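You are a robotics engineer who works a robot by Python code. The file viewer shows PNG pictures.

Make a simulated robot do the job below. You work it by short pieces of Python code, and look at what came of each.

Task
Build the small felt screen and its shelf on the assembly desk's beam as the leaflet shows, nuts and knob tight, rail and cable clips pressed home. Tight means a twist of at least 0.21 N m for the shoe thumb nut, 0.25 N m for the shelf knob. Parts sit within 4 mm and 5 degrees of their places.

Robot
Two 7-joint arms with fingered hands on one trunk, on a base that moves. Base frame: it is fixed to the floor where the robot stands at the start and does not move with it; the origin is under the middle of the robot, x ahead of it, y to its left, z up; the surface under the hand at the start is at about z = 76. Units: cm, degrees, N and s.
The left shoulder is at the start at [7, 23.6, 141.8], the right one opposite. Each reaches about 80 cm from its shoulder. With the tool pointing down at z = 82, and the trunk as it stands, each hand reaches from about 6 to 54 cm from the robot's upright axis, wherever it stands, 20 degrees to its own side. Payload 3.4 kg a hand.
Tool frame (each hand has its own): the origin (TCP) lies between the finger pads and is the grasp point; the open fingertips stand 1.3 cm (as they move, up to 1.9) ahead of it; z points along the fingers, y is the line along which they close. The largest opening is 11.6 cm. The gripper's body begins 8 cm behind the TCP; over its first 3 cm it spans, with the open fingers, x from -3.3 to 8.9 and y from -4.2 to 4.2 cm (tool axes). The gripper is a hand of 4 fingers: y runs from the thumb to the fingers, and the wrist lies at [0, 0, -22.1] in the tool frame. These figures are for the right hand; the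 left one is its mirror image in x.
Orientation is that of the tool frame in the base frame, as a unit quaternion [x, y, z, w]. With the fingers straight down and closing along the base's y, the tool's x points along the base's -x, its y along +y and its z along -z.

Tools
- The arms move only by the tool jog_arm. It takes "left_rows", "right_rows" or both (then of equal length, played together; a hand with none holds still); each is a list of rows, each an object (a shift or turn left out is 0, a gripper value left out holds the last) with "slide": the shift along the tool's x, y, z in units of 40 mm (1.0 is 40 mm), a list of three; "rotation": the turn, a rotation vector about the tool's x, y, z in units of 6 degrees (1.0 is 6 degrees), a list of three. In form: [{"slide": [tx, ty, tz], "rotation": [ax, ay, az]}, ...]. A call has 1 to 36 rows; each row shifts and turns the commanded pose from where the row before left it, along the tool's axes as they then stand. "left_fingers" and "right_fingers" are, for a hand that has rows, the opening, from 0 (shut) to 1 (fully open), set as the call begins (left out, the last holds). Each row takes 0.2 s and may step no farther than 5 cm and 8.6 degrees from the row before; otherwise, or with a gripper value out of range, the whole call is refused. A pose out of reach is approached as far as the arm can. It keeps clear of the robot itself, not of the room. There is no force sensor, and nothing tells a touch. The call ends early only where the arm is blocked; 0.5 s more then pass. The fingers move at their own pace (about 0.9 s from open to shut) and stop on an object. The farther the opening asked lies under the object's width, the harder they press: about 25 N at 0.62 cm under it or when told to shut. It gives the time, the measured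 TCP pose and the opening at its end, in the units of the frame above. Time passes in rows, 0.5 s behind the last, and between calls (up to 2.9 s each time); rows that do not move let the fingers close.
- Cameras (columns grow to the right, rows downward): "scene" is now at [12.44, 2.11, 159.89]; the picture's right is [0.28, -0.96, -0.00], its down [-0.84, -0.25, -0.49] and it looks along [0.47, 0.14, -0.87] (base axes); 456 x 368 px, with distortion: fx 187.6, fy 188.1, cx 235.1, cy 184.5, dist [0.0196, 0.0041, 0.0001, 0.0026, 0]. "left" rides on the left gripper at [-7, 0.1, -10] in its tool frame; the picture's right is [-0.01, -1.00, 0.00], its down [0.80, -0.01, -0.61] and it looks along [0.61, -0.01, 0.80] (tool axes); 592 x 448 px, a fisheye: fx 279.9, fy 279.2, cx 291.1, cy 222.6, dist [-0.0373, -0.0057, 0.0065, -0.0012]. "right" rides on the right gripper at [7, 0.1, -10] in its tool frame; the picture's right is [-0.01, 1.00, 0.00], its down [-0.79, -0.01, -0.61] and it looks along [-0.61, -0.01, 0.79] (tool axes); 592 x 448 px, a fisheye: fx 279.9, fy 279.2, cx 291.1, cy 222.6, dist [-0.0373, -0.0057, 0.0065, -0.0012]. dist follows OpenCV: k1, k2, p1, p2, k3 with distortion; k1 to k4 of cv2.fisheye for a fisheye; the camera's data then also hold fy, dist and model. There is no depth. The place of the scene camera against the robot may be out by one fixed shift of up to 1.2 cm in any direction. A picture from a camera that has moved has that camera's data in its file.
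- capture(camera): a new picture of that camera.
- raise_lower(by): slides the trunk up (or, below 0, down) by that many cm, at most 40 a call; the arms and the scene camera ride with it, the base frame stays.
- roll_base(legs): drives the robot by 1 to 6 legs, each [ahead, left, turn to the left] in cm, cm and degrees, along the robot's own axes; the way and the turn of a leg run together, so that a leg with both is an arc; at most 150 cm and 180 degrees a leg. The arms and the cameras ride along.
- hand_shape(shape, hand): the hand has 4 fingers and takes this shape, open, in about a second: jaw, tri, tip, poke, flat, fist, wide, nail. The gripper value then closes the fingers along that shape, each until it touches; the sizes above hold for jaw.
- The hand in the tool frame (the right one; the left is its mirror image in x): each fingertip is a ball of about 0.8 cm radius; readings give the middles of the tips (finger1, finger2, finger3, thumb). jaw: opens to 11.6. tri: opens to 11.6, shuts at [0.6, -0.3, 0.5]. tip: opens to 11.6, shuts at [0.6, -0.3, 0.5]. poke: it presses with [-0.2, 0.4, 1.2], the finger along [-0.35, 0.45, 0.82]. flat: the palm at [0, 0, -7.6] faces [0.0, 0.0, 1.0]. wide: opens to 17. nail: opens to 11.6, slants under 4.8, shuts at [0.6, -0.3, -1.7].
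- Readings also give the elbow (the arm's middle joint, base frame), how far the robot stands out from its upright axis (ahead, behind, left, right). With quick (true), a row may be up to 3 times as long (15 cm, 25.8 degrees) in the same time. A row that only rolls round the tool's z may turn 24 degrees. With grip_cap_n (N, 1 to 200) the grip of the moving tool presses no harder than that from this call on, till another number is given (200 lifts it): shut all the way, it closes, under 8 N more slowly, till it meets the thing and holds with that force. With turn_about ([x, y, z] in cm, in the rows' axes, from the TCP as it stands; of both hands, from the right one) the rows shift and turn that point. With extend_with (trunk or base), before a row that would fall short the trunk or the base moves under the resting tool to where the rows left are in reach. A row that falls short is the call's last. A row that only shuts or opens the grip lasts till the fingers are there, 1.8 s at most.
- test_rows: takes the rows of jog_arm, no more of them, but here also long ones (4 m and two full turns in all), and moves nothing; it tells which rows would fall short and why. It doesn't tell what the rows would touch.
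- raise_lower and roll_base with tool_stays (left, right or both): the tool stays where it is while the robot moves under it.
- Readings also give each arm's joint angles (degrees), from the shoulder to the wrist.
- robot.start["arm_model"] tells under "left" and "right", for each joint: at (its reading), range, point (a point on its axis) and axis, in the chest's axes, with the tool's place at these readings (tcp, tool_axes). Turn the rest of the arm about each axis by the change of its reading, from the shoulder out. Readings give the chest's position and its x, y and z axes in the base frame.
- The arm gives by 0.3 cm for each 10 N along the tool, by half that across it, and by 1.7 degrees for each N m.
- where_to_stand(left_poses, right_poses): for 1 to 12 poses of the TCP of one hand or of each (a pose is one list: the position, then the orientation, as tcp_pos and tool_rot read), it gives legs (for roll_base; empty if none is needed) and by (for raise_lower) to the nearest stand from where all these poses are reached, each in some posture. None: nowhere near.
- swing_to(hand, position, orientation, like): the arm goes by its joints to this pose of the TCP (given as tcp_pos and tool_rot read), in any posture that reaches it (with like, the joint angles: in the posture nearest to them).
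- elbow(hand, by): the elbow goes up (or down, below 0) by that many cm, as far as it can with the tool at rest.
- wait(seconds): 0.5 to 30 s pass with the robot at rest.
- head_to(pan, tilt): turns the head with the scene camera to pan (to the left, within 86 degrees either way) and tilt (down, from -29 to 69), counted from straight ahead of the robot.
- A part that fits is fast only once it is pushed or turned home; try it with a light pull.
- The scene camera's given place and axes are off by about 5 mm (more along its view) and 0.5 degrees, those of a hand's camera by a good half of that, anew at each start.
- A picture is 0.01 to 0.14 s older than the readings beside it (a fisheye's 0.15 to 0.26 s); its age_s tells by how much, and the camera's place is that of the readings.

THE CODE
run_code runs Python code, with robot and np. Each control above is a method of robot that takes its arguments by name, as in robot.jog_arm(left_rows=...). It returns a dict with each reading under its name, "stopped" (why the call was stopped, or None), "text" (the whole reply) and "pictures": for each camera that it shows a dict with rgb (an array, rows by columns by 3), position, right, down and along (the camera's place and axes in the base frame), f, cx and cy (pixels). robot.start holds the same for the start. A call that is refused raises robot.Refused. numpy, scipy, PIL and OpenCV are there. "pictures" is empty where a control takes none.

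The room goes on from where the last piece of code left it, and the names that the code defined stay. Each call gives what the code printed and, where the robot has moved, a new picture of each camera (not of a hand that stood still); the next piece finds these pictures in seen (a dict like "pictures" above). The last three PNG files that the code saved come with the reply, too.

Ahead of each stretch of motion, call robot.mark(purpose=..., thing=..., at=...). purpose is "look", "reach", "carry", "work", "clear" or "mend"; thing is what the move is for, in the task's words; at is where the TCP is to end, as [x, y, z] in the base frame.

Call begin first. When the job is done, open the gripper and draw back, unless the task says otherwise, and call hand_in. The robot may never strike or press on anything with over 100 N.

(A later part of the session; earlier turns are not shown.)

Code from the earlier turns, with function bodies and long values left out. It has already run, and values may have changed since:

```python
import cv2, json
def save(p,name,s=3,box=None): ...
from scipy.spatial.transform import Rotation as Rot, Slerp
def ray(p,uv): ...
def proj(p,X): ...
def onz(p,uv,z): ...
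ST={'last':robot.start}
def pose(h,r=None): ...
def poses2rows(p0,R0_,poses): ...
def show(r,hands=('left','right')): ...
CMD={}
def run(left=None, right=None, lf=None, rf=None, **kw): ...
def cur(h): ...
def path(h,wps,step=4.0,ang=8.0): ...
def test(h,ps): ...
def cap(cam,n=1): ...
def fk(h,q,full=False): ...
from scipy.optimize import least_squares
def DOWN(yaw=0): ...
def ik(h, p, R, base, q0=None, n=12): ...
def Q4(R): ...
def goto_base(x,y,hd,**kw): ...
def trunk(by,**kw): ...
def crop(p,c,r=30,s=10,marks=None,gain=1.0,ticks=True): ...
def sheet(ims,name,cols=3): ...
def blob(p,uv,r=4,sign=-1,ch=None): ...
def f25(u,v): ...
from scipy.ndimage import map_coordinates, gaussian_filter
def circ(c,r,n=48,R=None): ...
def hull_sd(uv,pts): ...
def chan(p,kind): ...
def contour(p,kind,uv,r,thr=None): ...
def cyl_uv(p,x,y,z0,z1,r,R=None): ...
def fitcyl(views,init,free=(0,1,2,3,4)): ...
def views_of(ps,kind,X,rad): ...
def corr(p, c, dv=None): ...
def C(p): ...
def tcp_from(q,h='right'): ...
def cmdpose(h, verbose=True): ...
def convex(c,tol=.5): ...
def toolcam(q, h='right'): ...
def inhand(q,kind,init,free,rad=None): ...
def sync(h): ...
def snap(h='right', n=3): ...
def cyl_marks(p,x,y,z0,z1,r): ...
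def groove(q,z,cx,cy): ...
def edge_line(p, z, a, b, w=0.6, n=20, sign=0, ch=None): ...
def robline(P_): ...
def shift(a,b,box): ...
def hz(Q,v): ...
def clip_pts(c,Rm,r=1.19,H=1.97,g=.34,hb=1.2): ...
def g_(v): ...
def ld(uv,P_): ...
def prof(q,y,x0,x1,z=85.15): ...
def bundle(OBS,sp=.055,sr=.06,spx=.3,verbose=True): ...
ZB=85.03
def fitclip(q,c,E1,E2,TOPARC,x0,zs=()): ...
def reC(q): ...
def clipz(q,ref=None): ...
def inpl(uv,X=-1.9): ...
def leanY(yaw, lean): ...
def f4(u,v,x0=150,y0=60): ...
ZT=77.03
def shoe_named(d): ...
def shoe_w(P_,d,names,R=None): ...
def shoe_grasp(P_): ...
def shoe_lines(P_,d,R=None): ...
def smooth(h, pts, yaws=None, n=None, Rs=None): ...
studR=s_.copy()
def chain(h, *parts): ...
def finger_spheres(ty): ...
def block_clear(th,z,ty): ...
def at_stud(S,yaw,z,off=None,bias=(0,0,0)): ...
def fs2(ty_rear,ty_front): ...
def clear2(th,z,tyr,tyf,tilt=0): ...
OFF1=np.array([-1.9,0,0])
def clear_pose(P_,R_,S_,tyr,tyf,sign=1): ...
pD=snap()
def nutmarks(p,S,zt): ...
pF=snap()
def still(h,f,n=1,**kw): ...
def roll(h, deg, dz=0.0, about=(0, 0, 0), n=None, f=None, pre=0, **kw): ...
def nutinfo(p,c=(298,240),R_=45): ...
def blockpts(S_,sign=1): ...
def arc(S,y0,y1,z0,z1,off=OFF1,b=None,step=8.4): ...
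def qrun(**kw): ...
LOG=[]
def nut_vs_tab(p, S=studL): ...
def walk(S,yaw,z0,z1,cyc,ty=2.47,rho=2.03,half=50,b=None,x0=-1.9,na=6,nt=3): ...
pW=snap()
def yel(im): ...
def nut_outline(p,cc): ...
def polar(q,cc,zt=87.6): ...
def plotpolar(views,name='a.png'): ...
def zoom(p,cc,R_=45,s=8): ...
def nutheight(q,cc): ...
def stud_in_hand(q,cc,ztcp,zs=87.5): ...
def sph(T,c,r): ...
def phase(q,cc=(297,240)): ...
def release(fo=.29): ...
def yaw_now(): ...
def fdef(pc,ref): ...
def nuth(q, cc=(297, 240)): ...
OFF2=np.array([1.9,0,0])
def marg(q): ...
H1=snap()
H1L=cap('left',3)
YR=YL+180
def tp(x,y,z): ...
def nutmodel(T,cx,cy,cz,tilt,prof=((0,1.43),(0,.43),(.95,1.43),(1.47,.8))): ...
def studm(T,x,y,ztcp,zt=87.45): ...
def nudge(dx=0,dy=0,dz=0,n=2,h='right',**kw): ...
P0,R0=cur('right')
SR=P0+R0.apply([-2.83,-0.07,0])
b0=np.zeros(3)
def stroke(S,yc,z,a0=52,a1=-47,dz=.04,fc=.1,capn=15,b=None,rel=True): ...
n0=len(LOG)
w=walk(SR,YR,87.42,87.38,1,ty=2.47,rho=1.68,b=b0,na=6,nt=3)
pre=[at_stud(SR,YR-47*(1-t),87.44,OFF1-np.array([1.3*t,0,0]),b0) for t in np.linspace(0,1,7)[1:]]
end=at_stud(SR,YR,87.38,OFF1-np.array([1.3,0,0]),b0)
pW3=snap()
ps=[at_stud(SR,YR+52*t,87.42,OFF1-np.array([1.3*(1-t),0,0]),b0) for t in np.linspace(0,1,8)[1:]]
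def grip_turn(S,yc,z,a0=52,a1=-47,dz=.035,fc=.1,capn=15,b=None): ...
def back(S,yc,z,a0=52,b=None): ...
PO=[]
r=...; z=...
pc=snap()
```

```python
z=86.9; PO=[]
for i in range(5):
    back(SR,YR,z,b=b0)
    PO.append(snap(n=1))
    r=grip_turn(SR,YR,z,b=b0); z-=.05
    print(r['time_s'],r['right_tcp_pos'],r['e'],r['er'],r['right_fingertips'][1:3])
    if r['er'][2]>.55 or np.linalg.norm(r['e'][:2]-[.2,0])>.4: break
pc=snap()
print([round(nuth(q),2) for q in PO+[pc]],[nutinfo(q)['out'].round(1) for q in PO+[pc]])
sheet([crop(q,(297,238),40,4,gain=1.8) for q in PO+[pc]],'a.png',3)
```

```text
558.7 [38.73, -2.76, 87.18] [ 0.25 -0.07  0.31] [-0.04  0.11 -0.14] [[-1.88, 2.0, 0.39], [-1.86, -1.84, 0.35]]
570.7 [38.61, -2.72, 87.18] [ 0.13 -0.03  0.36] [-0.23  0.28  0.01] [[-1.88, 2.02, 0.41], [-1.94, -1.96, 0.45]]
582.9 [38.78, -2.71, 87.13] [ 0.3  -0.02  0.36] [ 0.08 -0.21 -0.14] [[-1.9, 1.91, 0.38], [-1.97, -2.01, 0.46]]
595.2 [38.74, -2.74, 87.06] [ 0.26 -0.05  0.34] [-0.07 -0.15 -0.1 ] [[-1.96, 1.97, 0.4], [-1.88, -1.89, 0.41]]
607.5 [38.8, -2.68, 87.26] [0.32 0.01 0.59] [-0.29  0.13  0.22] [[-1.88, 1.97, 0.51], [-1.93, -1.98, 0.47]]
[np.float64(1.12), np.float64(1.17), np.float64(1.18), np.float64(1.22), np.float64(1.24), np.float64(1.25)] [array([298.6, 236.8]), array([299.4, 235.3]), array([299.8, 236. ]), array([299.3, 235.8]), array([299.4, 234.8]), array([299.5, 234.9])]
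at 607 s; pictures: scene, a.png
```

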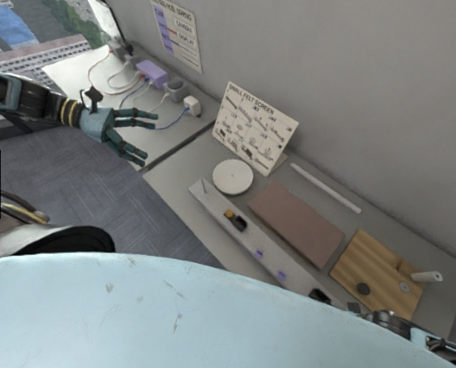

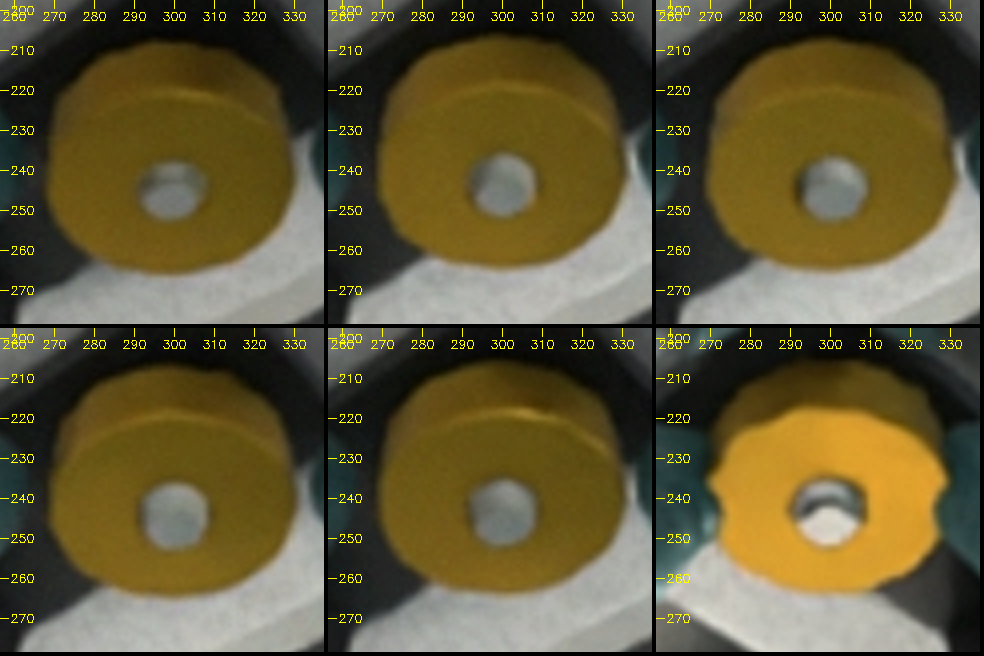

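```python
print(cur('right')[0],pose('right')[0],[cmdpose('right') for i in range(2)])
print(robot.test_rows(right_rows=[{'slide':[0,0,0]}])['text'])
print(ST['last']['right_fingertips'], ST['last']['chest position'])
q=PO[-1]
sheet([crop(q,(297,235),85,6,nutmarks(q,studR,87.1),gain=2.6)],'a.png',1)
```

```text
[38.48 -2.69 86.67] [38.8  -2.68 87.26] [array([38.68, -2.56, 87.19]), array([38.68, -2.56, 87.19])]
every row is in reach
right fingertips at the last pose, as now bent (base frame): [[37.0, -3.5, 87.2], [38.8, 0.2, 86.7], [41.4, -2.8, 86.7], [37.7, -4.3, 87.1]]
[[1.9, 0.42, 0.03], [-1.88, 1.97, 0.51], [-1.93, -1.98, 0.47], [1.88, -0.66, 0.06]] [12.98, 18.84, 140.63]
at 607 s; pictures: scene, a.png
```

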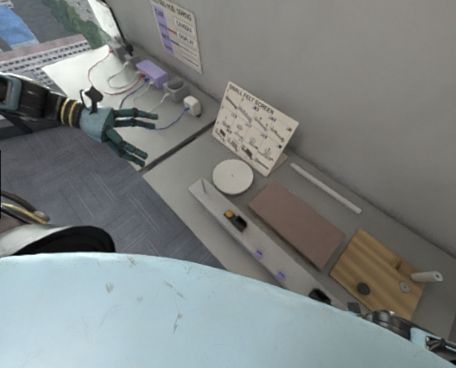

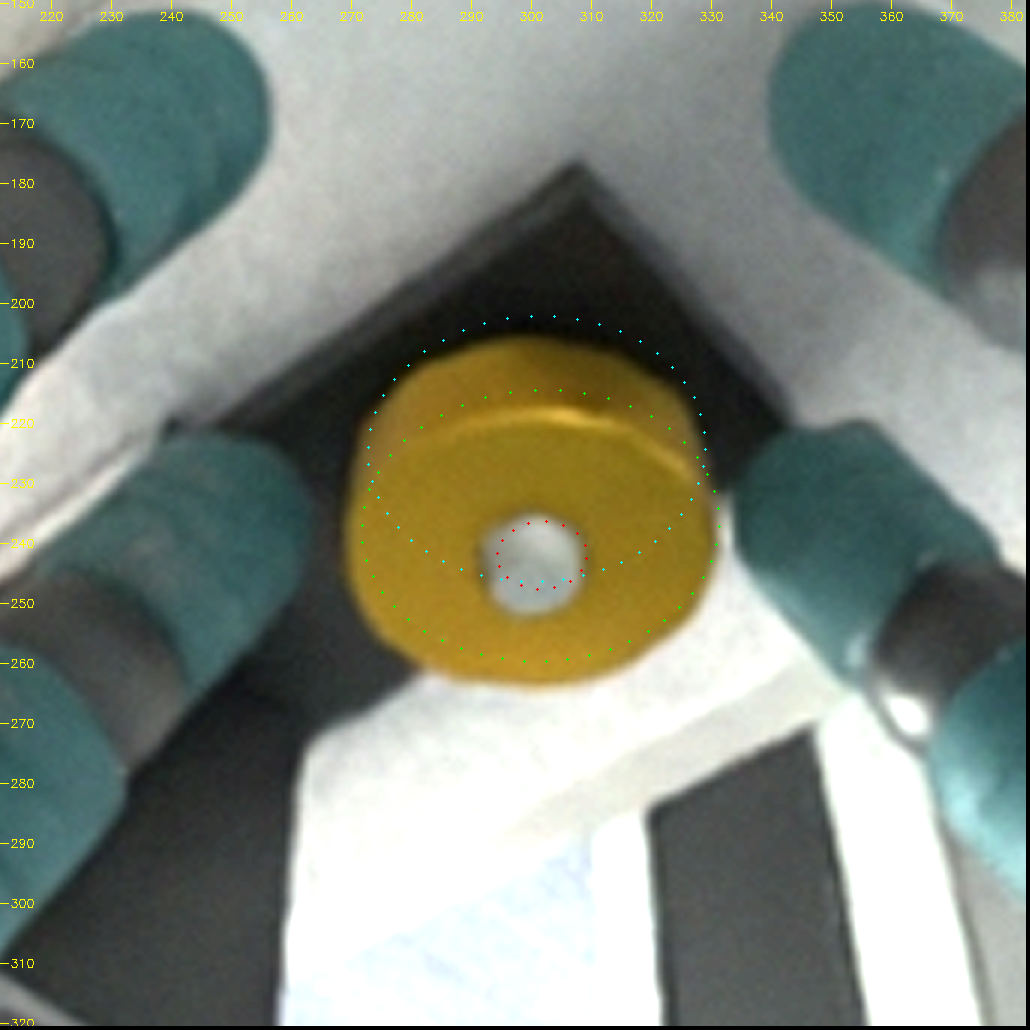

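```python
c_=cmdpose('right'); d_=c_-cur('right')[0]; print(d_)
CMD['right']=(c_,cur('right')[1]); SR2=SR+np.r_[d_[:2],0]
def final_stroke(S,yc,z,capn=15,b=None,edges=(52,27,2,-23,-47)):
    release(); y0=yc+(yaw_now()-yc+180)%360-180; z0=cur('right')[0][2]
    ps=arc(S,y0,yc+edges[0],z0,z0,OFF1,b); ps=[(p_+[0,0,(z-z0)*(i>=3)],q_) for i,(p_,q_) in enumerate(ps)]
    r=qrun(right=ps); po=snap(n=2); e0=r['e']
    still('right',.1,grip_cap_n=capn); print('h',round(nuth(po),2),'phase',round(phase(po)),nutinfo(po)['out'].round(1),'e0',e0)
    for a,b_ in zip(edges[:-1],edges[1:]):
        r=qrun(right=arc(S,yc+a,yc+b_,z,z,OFF1,b)); pc=snap(n=1); print('  ',b_,r['e'],r['er'],nutinfo(pc)['out'].round(1),round(phase(pc)))
        if r['er'][2]>.6 or abs(nutinfo(pc)['out'][1]-nutinfo(po)['out'][1])>4.5: return True,po,pc
    return False,po,pc
for i in range(3):
    done,po,pc=final_stroke(SR2,YR,86.98,b=b0)
    if done: break
sheet([crop(q,(297,238),45,6,gain=1.8) for q in (po,pc)],'a.png',3)
```

```text
[0.2  0.13 0.53]
h 1.33 phase 24 [300.4 237.1] e0 [-0.02  0.08  0.05]
   27 [-0.03  0.03 -0.12] [-0.06 -0.1   0.22] [299.2 237.6] 6
   2 [-0.02  0.04 -0.06] [0.   0.16 0.23] [298.7 237.9] 10
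   -23 [ 0.03 -0.04 -0.11] [0.07 0.32 0.24] [298.7 237.2] 9
   -47 [-0.06 -0.07 -0.01] [-0.15  0.07  0.62] [298.  237.7] 19
at 622 s; pictures: scene, right, a.png
```

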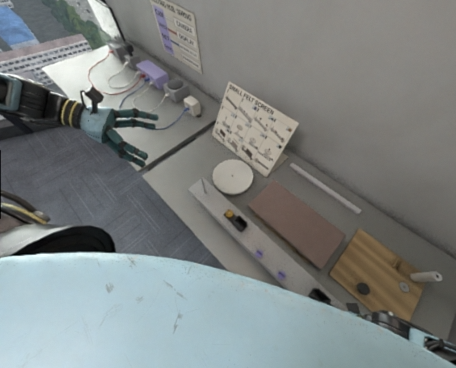

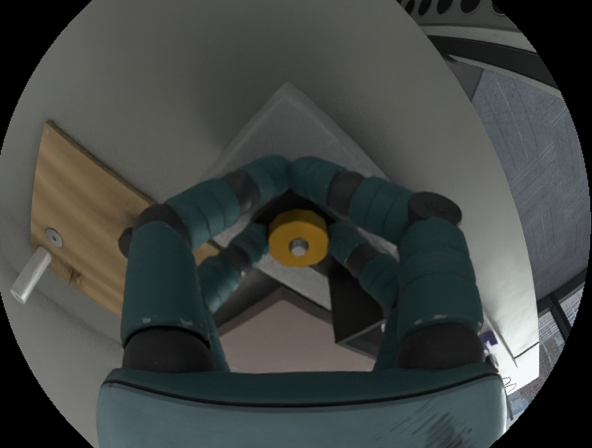

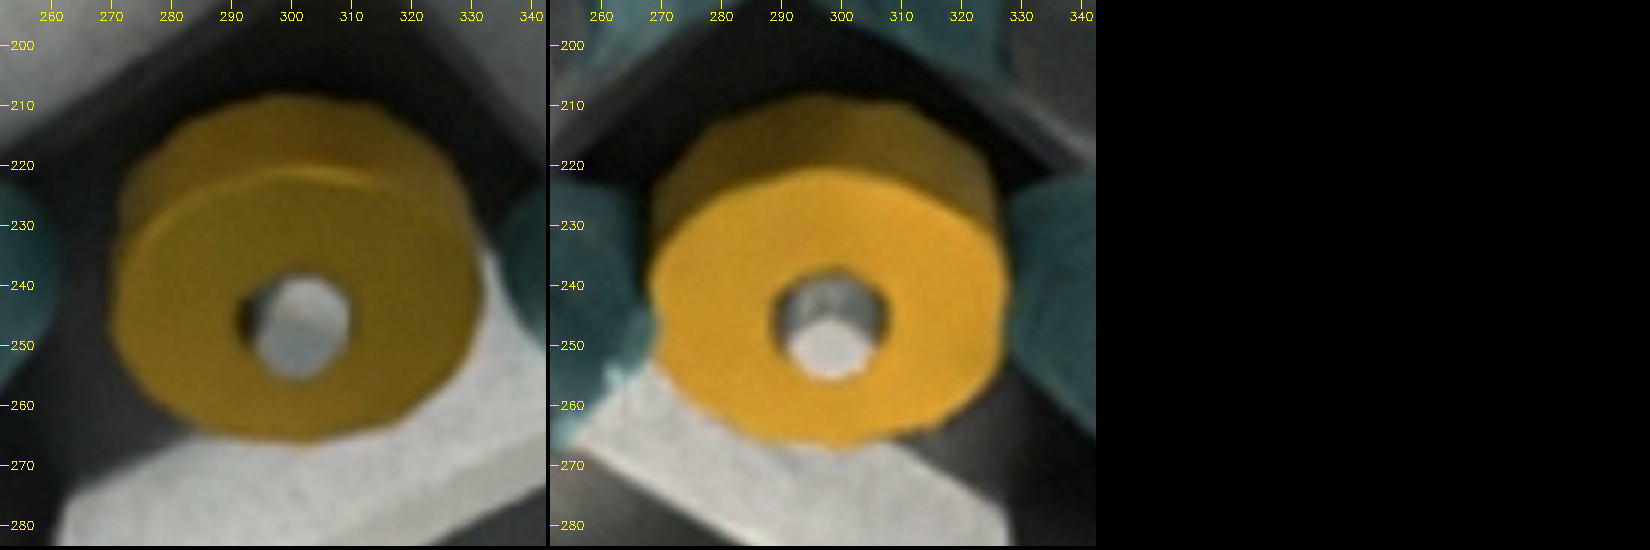

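```python
done,po,pc=final_stroke(SR2,YR,86.98,capn=20,b=b0,edges=(0,-16,-31,-46))
print(ST['last']['right_fingertips'])
sheet([crop(q,(297,238),45,6,gain=1.8) for q in (po,pc)],'a.png',2)
```

```text
h 1.25 phase 29 [299.6 237.1] e0 [-0.07 -0.07 -0.05]
   -16 [ 0.16  0.39 -0.02] [ 0.29 -0.21  0.33] [299.3 231.1] 16
[[1.83, 0.45, -0.13], [-1.9, 1.92, 0.39], [-1.88, -1.76, 0.5], [1.91, -0.65, 0.01]]
at 633 s; pictures: scene, right, a.png
```

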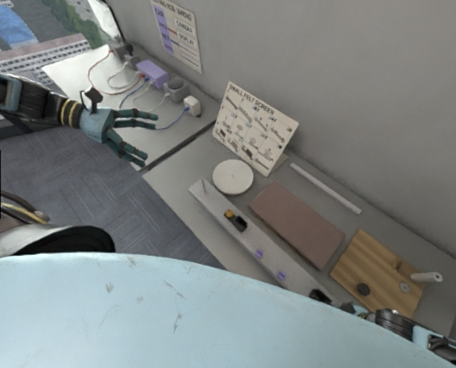

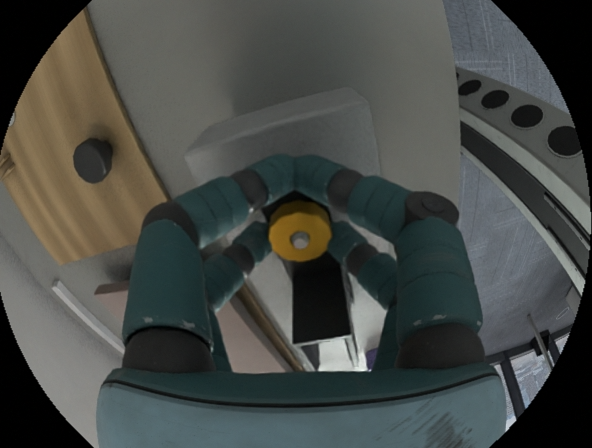

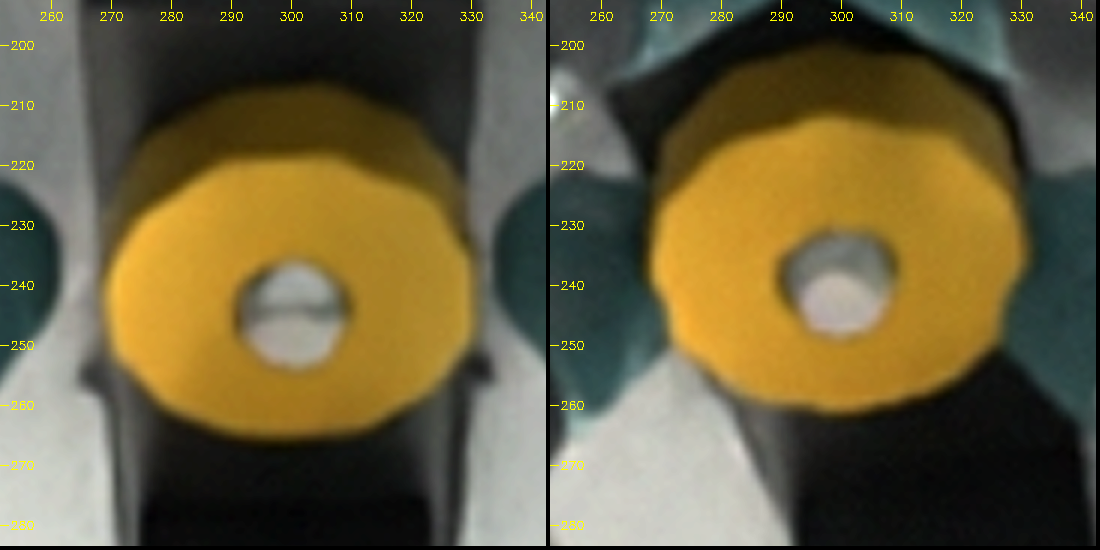

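```python
pL0=snap(n=4)
r=qrun(right=arc(SR2,YR-16,YR-28,86.98,86.98,OFF1,b0),rf=0.0,grip_cap_n=25); print(r['e'],r['er'],r['right_fingertips'])
pL1=snap(n=4)
def rel_rot(a,b,zpl=None):
    # turn of the hand between two pictures, from far features (base axes, degrees)
    A=cv2.cvtColor(a['rgb'],cv2.COLOR_RGB2GRAY);B=cv2.cvtColor(b['rgb'],cv2.COLOR_RGB2GRAY)
    cl_=cv2.createCLAHE(3,(6,6)); A=cl_.apply(A);B=cl_.apply(B)
    m=np.zeros_like(A); cv2.circle(m,(291,222),285,255,-1); m[365:]=0; m[130:,100:495]=0
    p0=cv2.goodFeaturesToTrack(A,300,.02,6,mask=m); p1,st,er=cv2.calcOpticalFlowPyrLK(A,B,p0,None,winSize=(15,15),maxLevel=3)
    pb,s2,_=cv2.calcOpticalFlowPyrLK(B,A,p1,None,winSize=(15,15),maxLevel=3); k=(st[:,0]==1)&(np.linalg.norm(pb-p0,axis=2)[:,0]<.3)
    d0=np.atleast_2d(ray(a,p0[k,0])); d1=np.atleast_2d(ray(a,p1[k,0])); d0/=np.linalg.norm(d0,axis=1)[:,None]; d1/=np.linalg.norm(d1,axis=1)[:,None]
    # depth: desk plane where the ray meets the desk, else far
    t=(76.5-a['position'][2])/np.minimum(d0[:,2],-1e-3); X=a['position']+d0*t[:,None]; desk=(X[:,0]>27)&(X[:,0]<92)&(X[:,1]>-46)&(X[:,1]<95)
    t=np.where(desk,t,np.minimum(-a['position'][2]/np.minimum(d0[:,2],-1e-3),150)); X=d0*t[:,None]
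    def f(v):
        d=Rot.from_rotvec(np.radians(v[:3])).inv().apply(X-v[3:]); d/=np.linalg.norm(d,axis=1)[:,None]; return ((d-d1)*280).ravel()
    o=least_squares(f,np.zeros(6),loss='cauchy',f_scale=.3); return o.x.round(2),k.sum(),np.median(np.abs(o.fun)).round(2)
sheet([crop(q,(297,232),45,6,gain=1.8) for q in (pL0,pL1)],'a.png',2)
```

```text
[0.32 0.54 0.  ] [0.51 0.03 0.98] [[1.93, 0.33, -0.16], [-1.89, 1.71, 0.46], [-1.88, -1.76, 0.5], [1.91, -0.65, 0.01]]
at 634 s; pictures: scene, right, a.png
```

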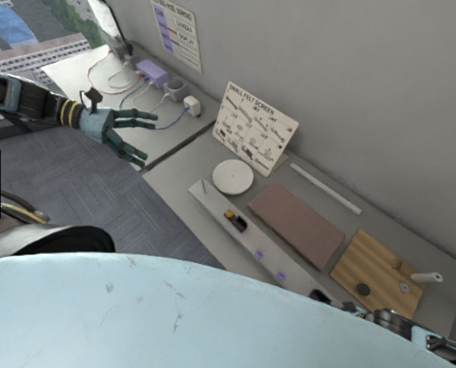

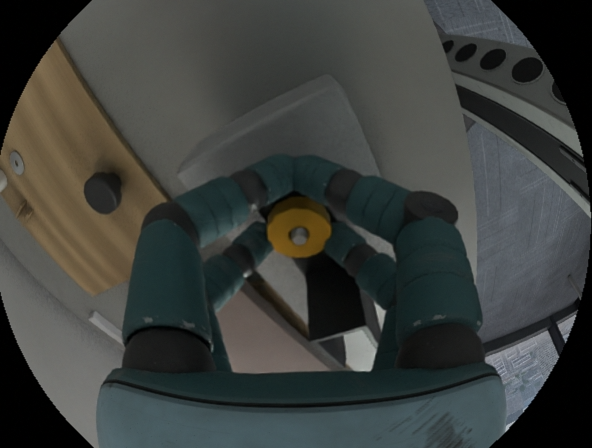

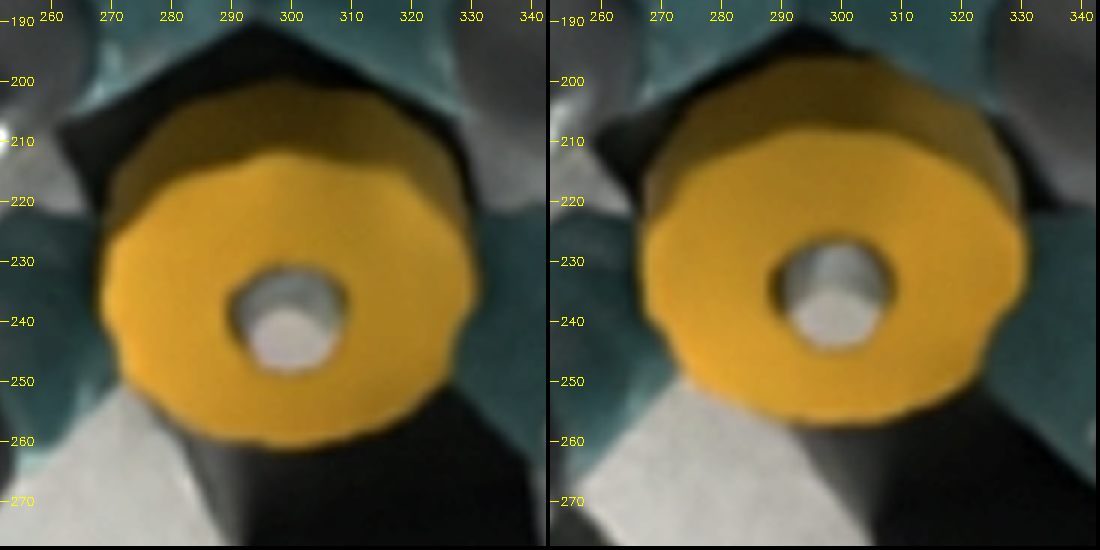

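```python
robot.mark(purpose='clear',thing='shoe thumb nut',at=[39.5,-2.8,93])
P0,R0=cur('right')
r=run(right=[(P0+np.array([.15,.25,0]),R0),(P0+np.array([.3,.5,0]),R0)]+[(P0+np.array([.3,.5,0]),R0)]*3,rf=.33)
print(r['right_fingertips'])
pL2=snap(n=4)
print('right nut: loaded vs free',rel_rot(pL2,pL1))
sheet([crop(q,(297,232),45,6,gain=1.8) for q in (pL1,pL2)],'a.png',2)
```

```text
right at [39.38 -2.45 86.99] err [-0.08  0.01  0.01] roterr [-0.02  0.26  0.41] w 3.87 q [21.2, 77.7, -98.2, 121.7, 19.0, -44.9, -46.3]
[[1.91, 2.7, 0.43], [-1.92, 2.83, 0.52], [-1.85, -2.85, 0.48], [1.9, -2.68, 0.41]]
right nut: loaded vs free (array([ 0.36, -0.19,  0.85,  0.24, -0.16, -0.13]), np.int64(118), np.float64(0.12))
at 635 s; pictures: scene, right, a.png
```

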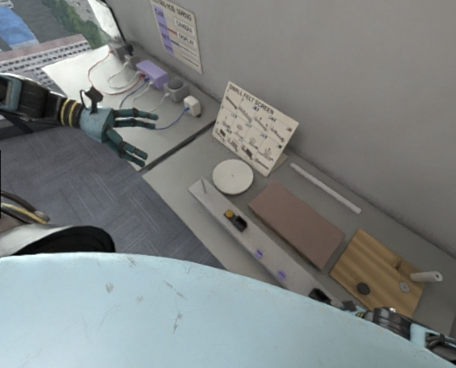

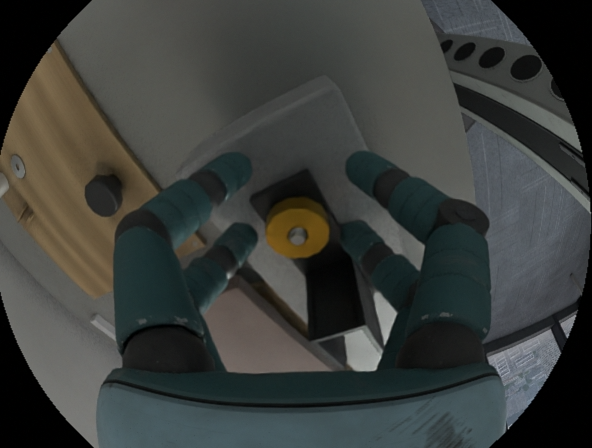

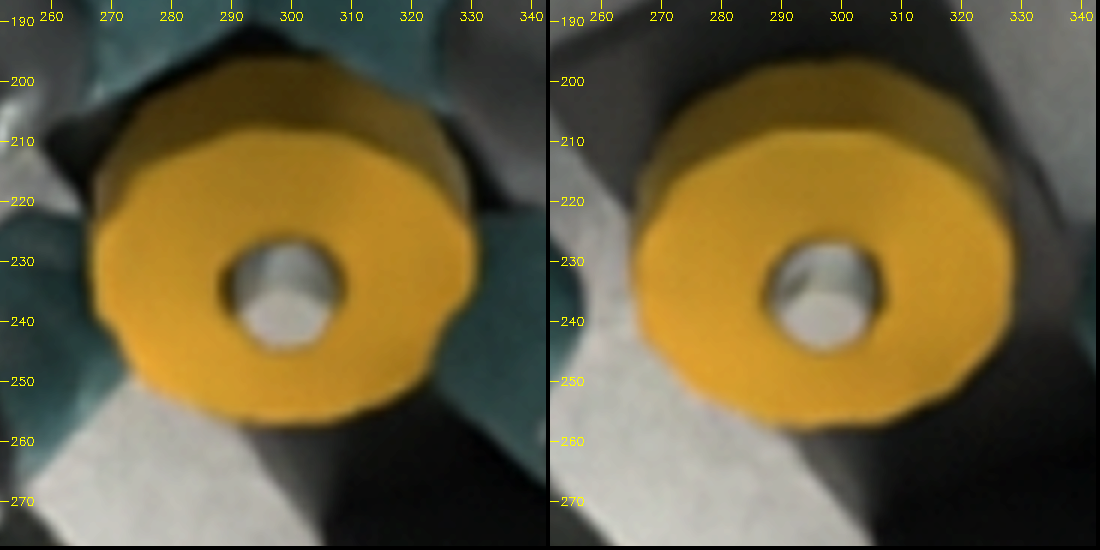

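```python
print('left nut: loaded vs free',rel_rot(LOG[n0-4][1],LOG[n0-1][1]),rel_rot(LOG[n0-4][1],LOG[n0-3][1]))
TU=np.array([73.95,-21.52,85.85]); qn=np.array(ST['last']['right_joint angles'])
for cz in (128.85,132):
  for yw in (0,-45,-90,-135,90):
    e,q,el=ik('right',*at_stud(TU,yw,85.6,OFF2),(12.64,18.94,25.6,cz),q0=np.array([20,45,-10,50,40,-75,-100-yw]),n=2); print(cz,yw,round(e,1),q.round(0))
sheet([crop(H1,(120,38),60,6,gain=1.5),crop(pD,(530,85),45,8,gain=1.5),crop(pF,(50,92),45,8,gain=1.5),crop(H1L,(272,222),30,12,gain=1.5)],'a.png',2)
```

```text
left nut: loaded vs free (array([-0.56,  0.29,  0.9 , -0.68,  0.02, -0.03]), np.int64(139), np.float64(0.12)) (array([ 0.15,  0.06, -0.1 ,  0.02, -0.05,  0.  ]), np.int64(218), np.float64(0.08))
128.85 0 0.0 [ 24.  52.  -4.  42.  50. -80. -99.]
128.85 -45 0.0 [ 23.  53.  -2.  41.  50. -80. -56.]
128.85 -90 0.0 [ 16.  55.   1.  47.  52. -80.  -9.]
128.85 -135 0.0 [  8.  56.   4.  55.  55. -81.  40.]
128.85 90 0.0 [ 27.  71. -46.  56. -96.  67.   5.]
132 0 0.0 [  31.   49.   -8.   30.   48.  -74. -103.]
132 -45 0.0 [ 30.  50.  -5.  29.  47. -74. -61.]
132 -90 0.0 [ 21.  52.  -4.  38.  52. -75. -12.]
132 -135 0.0 [ 12.  54.  -1.  48.  54. -76.  37.]
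132 90 0.0 [ 28.  65. -46.  49. -97.  64.   2.]
at 635 s; pictures: a.png
```

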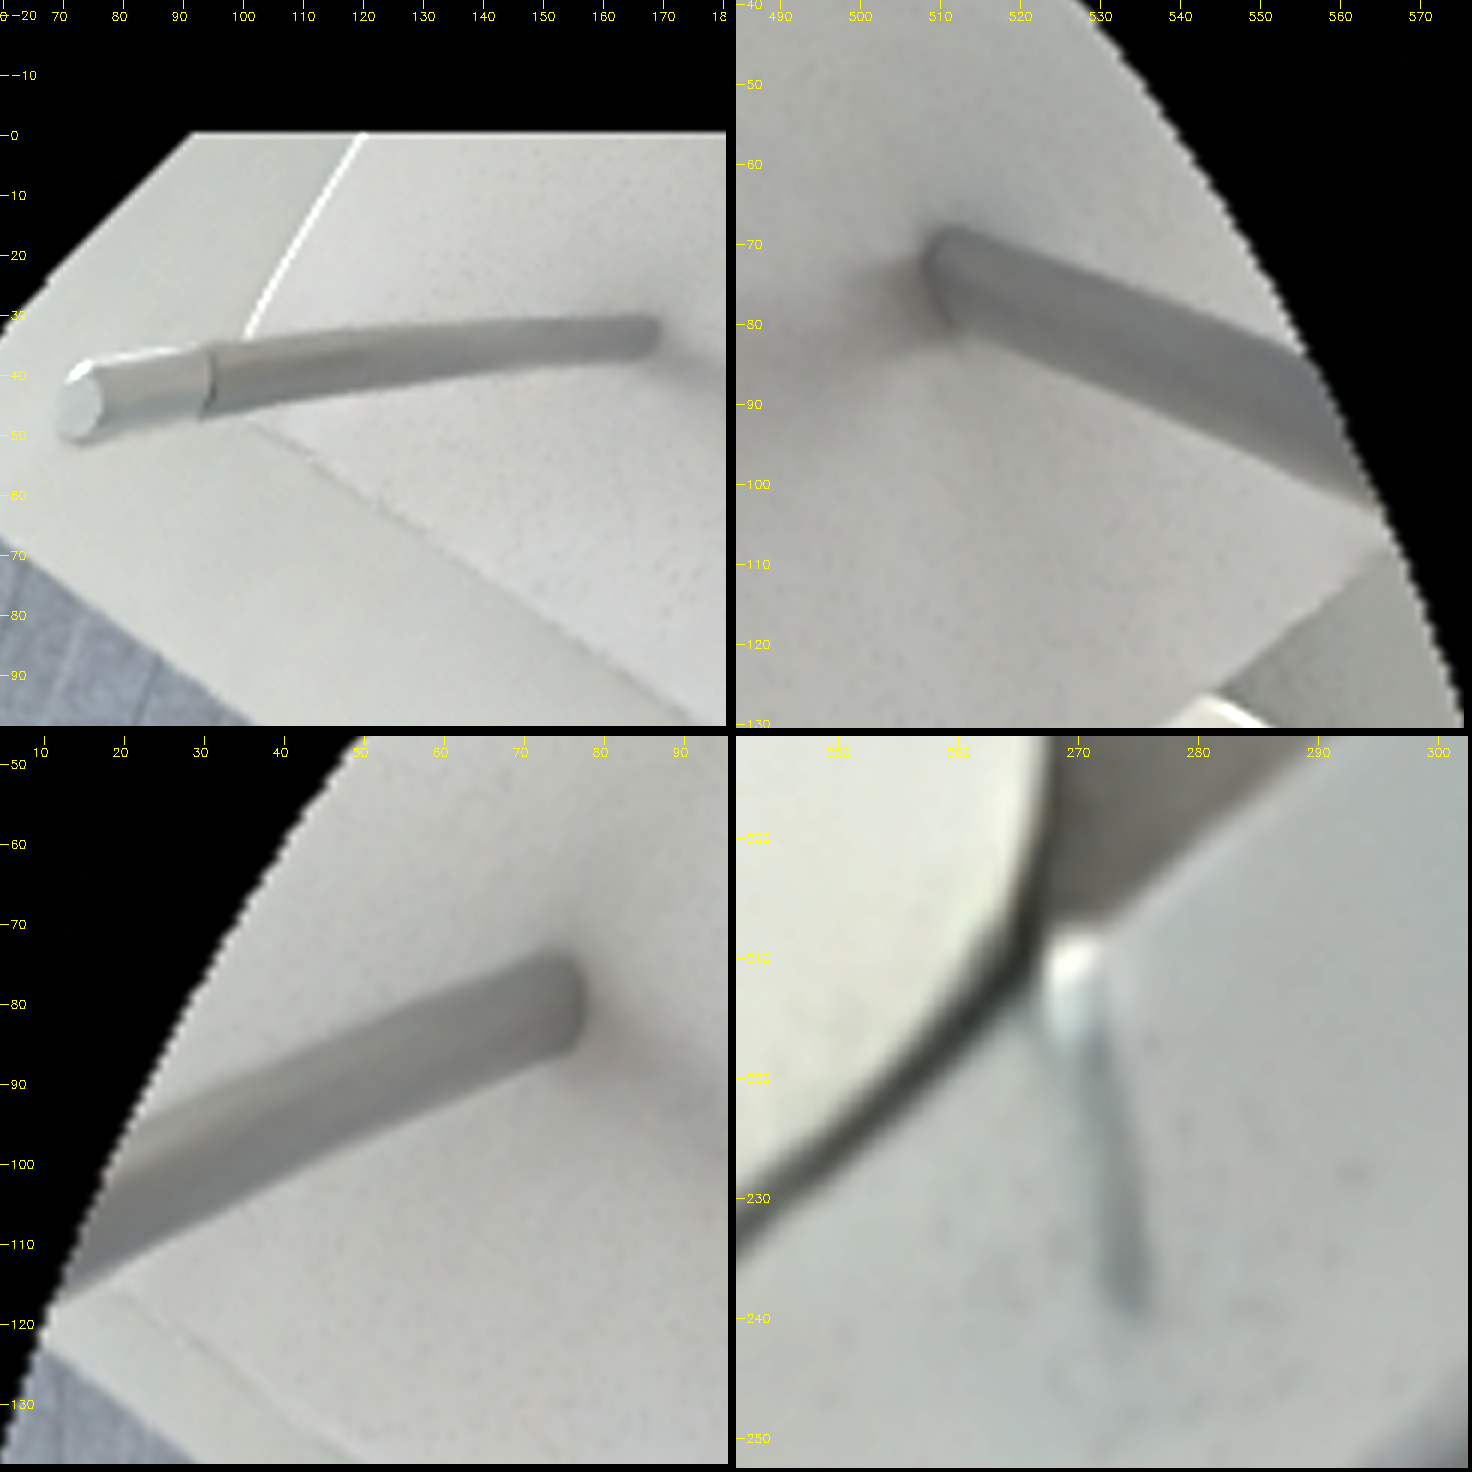

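```python
F=[onz(H1,(166.3,33.7),ZB),onz(pD,(512,74.3),ZB),onz(pF,(73,79.5),ZB)]; print(F)
ROD=np.mean(F,0)
def height_on(p,uv,xy):
    d=ray(p,uv); d=np.atleast_2d(d)[0]; t=((np.array(xy[:2])-p['position'][:2])@d[:2])/(d[:2]@d[:2]); return p['position']+t*d
print(height_on(H1,(72.8,45),F[0]),height_on(H1,(91.5,41.5),F[0]))
robot.mark(purpose='reach',thing='spacer tube',at=list(at_stud(TU,-45,85.6,OFF2)[0]))
P0,R0=cur('right'); y0=yaw_now()
ps=path('right',[(P0+[0,-.3,3],R0,1.6)])
CM=cur('right'); CMD['right']=ps[-1]
ps+=smooth('right',[[43,-5.5,95],[55,-14,100.5],[71,-21.5,103]],n=14,Rs=lambda t:DOWN(y0+(-45-y0)*t)); CMD['right']=CM
print(test('right',ps)[:300])
```

```text
[array([42.45, 60.61, 85.03]), array([42.24, 60.72, 85.03]), array([42.51, 60.73, 85.03])]
[42.46 60.61 97.44] [42.45 60.61 95.77]
16 every row is in reach
every row is in reach
right fingertips at the last pose, as now bent (base frame): [[71.6, -18.2, 102.5], [74.3, -20.8, 102.5], [70.4, -24.8, 102.5], [67.8, -22.0, 102.5]]
at 635 s; pictures: scene
```

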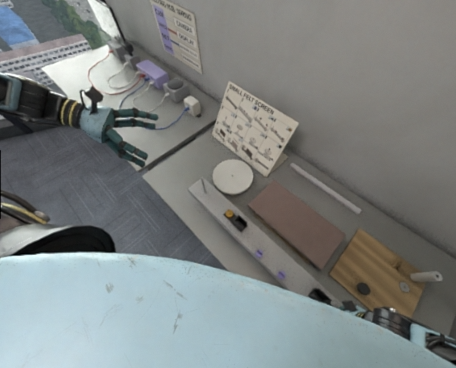

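```python
hov=at_stud(TU,-45,103,OFF2)
ps=path('right',[(P0+[0,-.3,3],R0,1.6)]); CMD['right']=ps[-1]
ps+=smooth('right',[[43,-5.5,95],[56,-14.5,100.5],hov[0]],n=14,Rs=lambda t:DOWN(y0+(-45-y0)*t)); CMD['right']=CM
t=test('right',ps); assert 'every row' in t
r=run(right=ps,rf=.36)
Rk=cur('right')[1]; r=trunk(-12); CMD['right']=(pose('right')[0],Rk); sync('right'); print(cur('right')[0])
J1=snap(); save(J1,'a.png',2)
```

```text
16 every row is in reach
right at [ 75.31 -22.71 102.92] err [ 0.02  0.15 -0.08] roterr [0.3  0.12 0.18] w 4.15 q [45.9, 78.1, -67.0, 55.2, 95.2, -68.6, -45.0]
t 641.3 stopped None
left [32.93, 66.26, 109.1] [0.35, 0.797, -0.194, 0.452] w 11.57 q [-16.5, 128.7, -33.8, 105.6, -155.4, -62.9, -47.1] elbow [5.48, 65.98, 143.28]
right [75.2, -22.85, 91.05] [0.381, 0.924, 0.001, -0.001] w 4.15 q [46.7, 78.4, -67.8, 55.5, 95.3, -68.6, -44.9] elbow [46.63, -20.02, 124.21]
base [12.64, 18.95, 25.6] chest [13.05, 18.76, 128.74]
[ 75.28 -22.7   91.01]
at 641 s; pictures: scene, right, left, a.png
```

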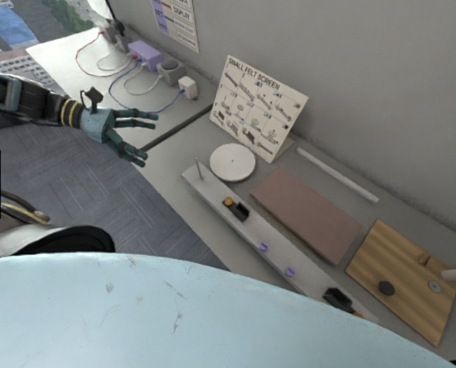

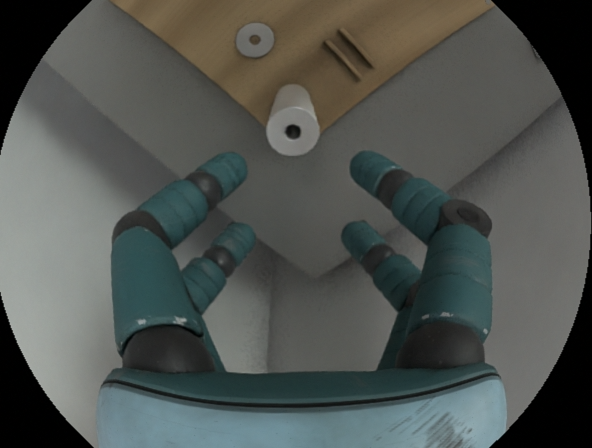

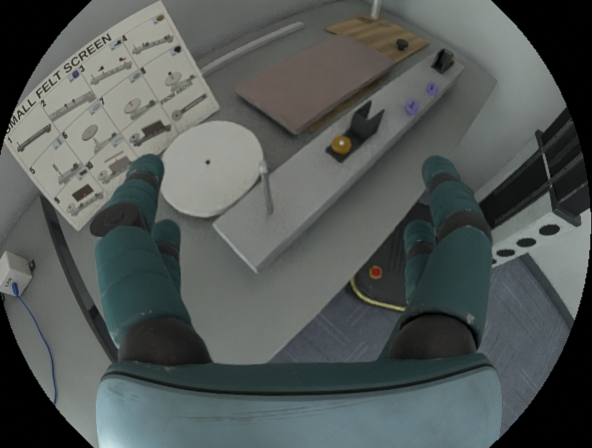

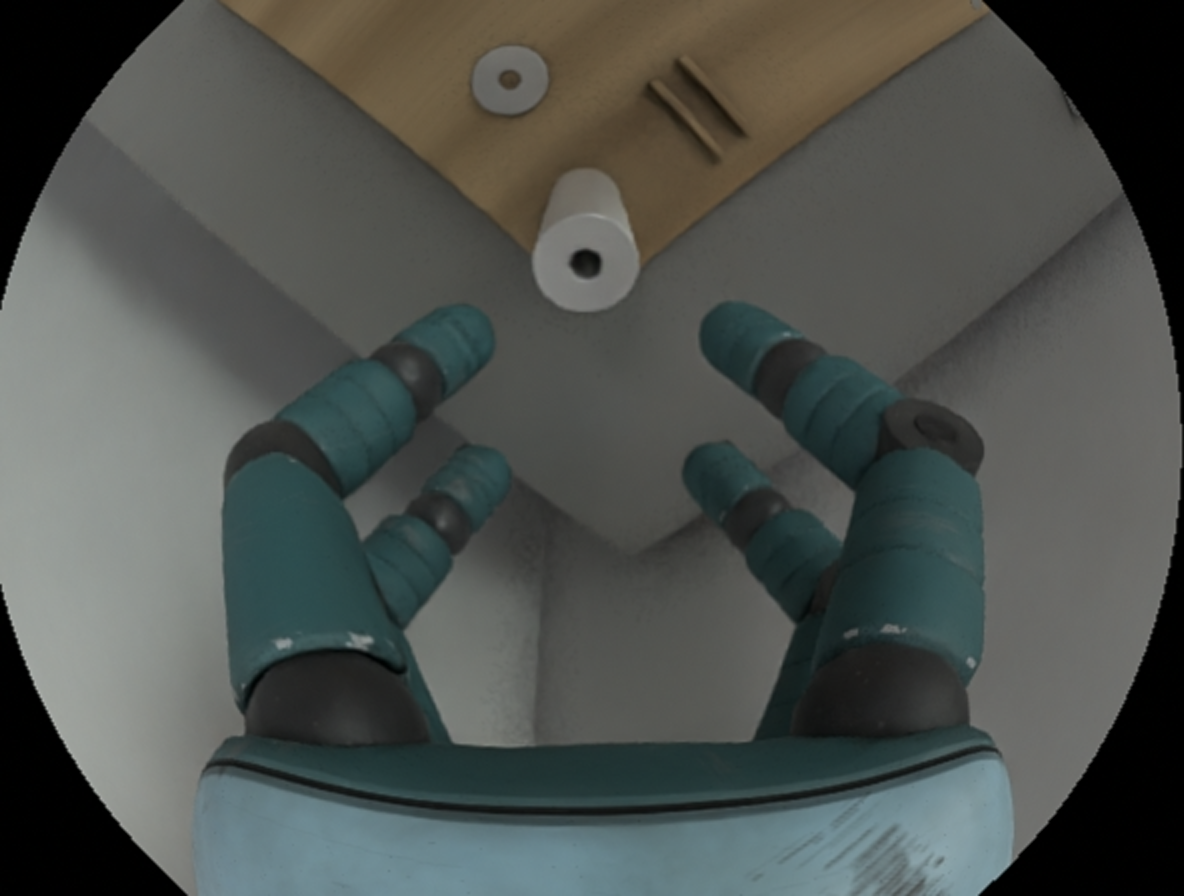

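```python
J1L=cap('left',3)
c=blob(J1,(293,131.5),9); print(c,J1['tcp'])
def edge_pts(p,pts,nrm,L=3.5,ch=(1/3,1/3,1/3)):
    g=gaussian_filter(p['rgb'].astype(float)@np.array(ch),.6); t=np.arange(-L,L+.01,.1); o=[]
    for a,n in zip(pts,nrm):
        v=map_coordinates(g,[a[1]+t*n[1],a[0]+t*n[0]],order=3); d=np.abs(np.gradient(v)); i=np.argmax(d); o.append([*(a+t[i]*n),d[i]*10,t[i]])
    return np.array(o)
def ring_edge(p,c,r,a0=0,a1=360,n=36,**kw):
    an=np.radians(np.linspace(a0,a1,n,endpoint=False)); d=np.stack([np.cos(an),np.sin(an),0*an],1)
    u=proj(p,np.array(c)+r*d); w=proj(p,np.array(c)+(r+.05)*d)-u; w/=np.linalg.norm(w,axis=1)[:,None]; return edge_pts(p,u,w,**kw)
def fit_ring(p,c,r,z=None,it=3,minc=3,**kw):
    c=np.array(c,float)
    for i in range(it):
        E=ring_edge(p,c,r,**kw); E=E[E[:,2]>minc]; X=onz(p,E[:,:2],c[2])[:,:2]
        o=least_squares(lambda v:np.hypot(*(X-v[:2]).T)-v[2],[*c[:2],r],loss='soft_l1',f_scale=.02); c[:2]=o.x[:2]; r=o.x[2]
    return c,r,len(E),np.abs(o.fun).mean()
for zt in (85.6,85.85,86.1):
    print(fit_ring(J1,onz(J1,c,zt),1.5))
Wc=onz(J1,(255,39.6),ZT+.2); print('washer',fit_ring(J1,Wc,1.5,ch=(-.5,0,1)),fit_ring(J1,Wc,.42,ch=(-.5,0,1),L=2))
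Tc,Tr,_,_=fit_ring(J1,onz(J1,c,85.85),1.5)
print('bottom',fit_ring(J1,[*Tc[:2],ZT],1.5,a0=60,a1=210,ch=(-.5,0,1)))
sheet([crop(J1,(285,100),70,7,[cyl_marks(J1,*Tc[:2],ZT,85.85,Tr)],gain=1.5)],'a.png',1)
```

```text
[292.65 130.79] [ 75.26 -22.77  91.03]
(array([ 73.84, -21.65,  85.6 ]), np.float64(1.53454205593846), 36, np.float64(0.03106133087600372))
(array([ 73.79, -21.59,  85.85]), np.float64(1.5094324186114887), 36, np.float64(0.030461583703672992))
(array([ 73.73, -21.53,  86.1 ]), np.float64(1.4844683467025406), 36, np.float64(0.029963093746877105))
washer (array([ 67.72, -19.7 ,  77.23]), np.float64(1.5614809748540526), 36, np.float64(0.011715830517335983)) (array([ 67.71, -19.7 ,  77.23]), np.float64(0.4405030626883205), 36, np.float64(0.009557665119606085))
bottom (array([ 73.78, -21.54,  77.03]), np.float64(1.4786642580084555), 36, np.float64(0.008843145242945612))
at 641 s; pictures: a.png
```

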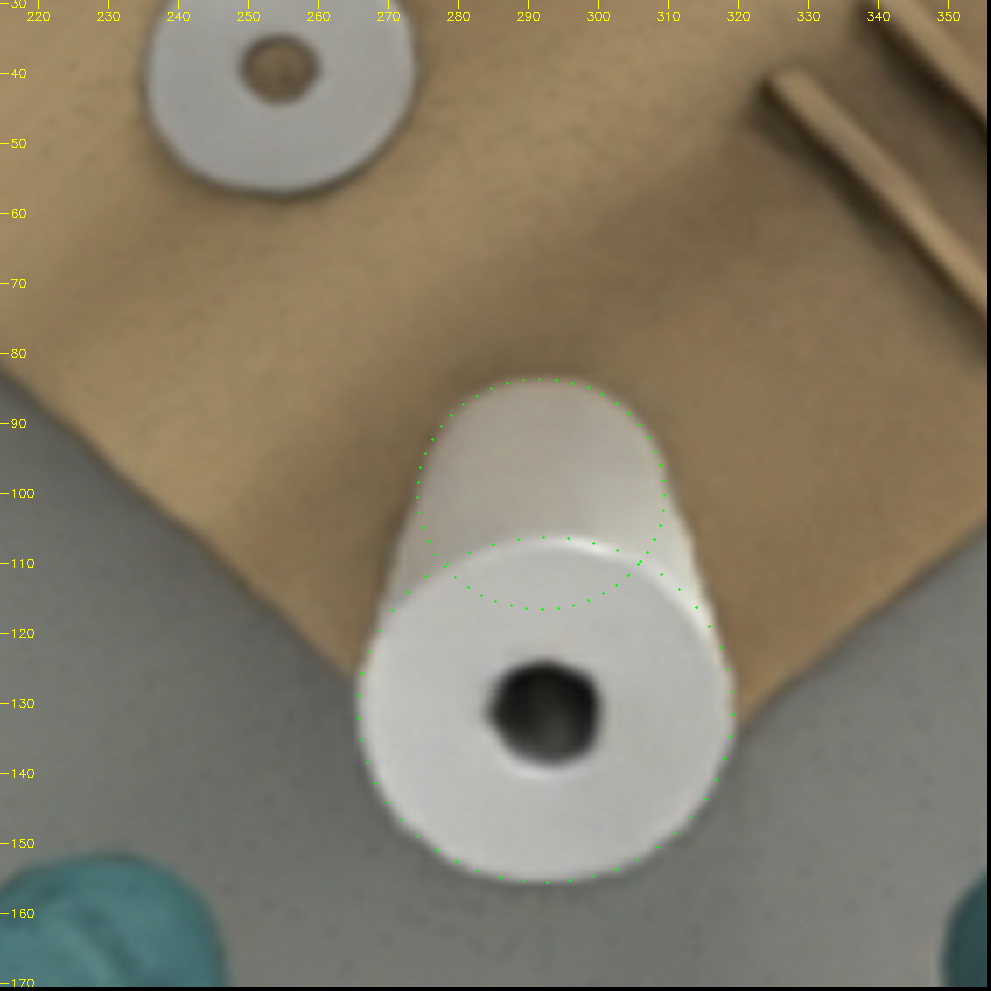

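```python
TU=np.array([73.78,-21.56,85.95]); WA=np.array([67.72,-19.70]); b1=J1['tcp']-cur('right')[0]; b1[2]=0; print(b1)
tg=at_stud(TU,-45,85.45,OFF2,b1)
r=run(right=path('right',[(tg[0]+[0,0,2.2],tg[1],1.8),(tg[0],tg[1],1.1)]))
J2=snap(); T=toolcam(J2['raw']); c=blob(J2,(297,184),14); X=onz(T,c,85.95-J2['tcp'][2]); print(c,'tube in hand',-X[0],X[1],J2['tcp'])
print(fit_ring(T,[X[0],X[1],ZT-J2['tcp'][2]],1.5,a0=105,a1=255,ch=(-.5,0,1)))
sheet([crop(J2,(297,160),85,6,[cyl_marks(J2,*TU[:2],ZT,85.95,1.5)],gain=1.5)],'a.png',1)
```

```text
[-0.01 -0.07  0.  ]
right at [ 75.28 -22.92  85.3 ] err [ 0.14 -0.09 -0.15] roterr [0.15 0.06 0.18] w 4.15 q [42.6, 70.3, -68.0, 44.6, 96.8, -63.3, -49.7]
[298.96 177.02] tube in hand 1.9580692671515223 0.008277818993397468 [ 75.21 -22.87  85.39]
(array([-1.88, -0.01, -8.36]), np.float64(1.4956852704500978), 36, np.float64(0.009535939024117892))
at 643 s; pictures: scene, right, a.png
```

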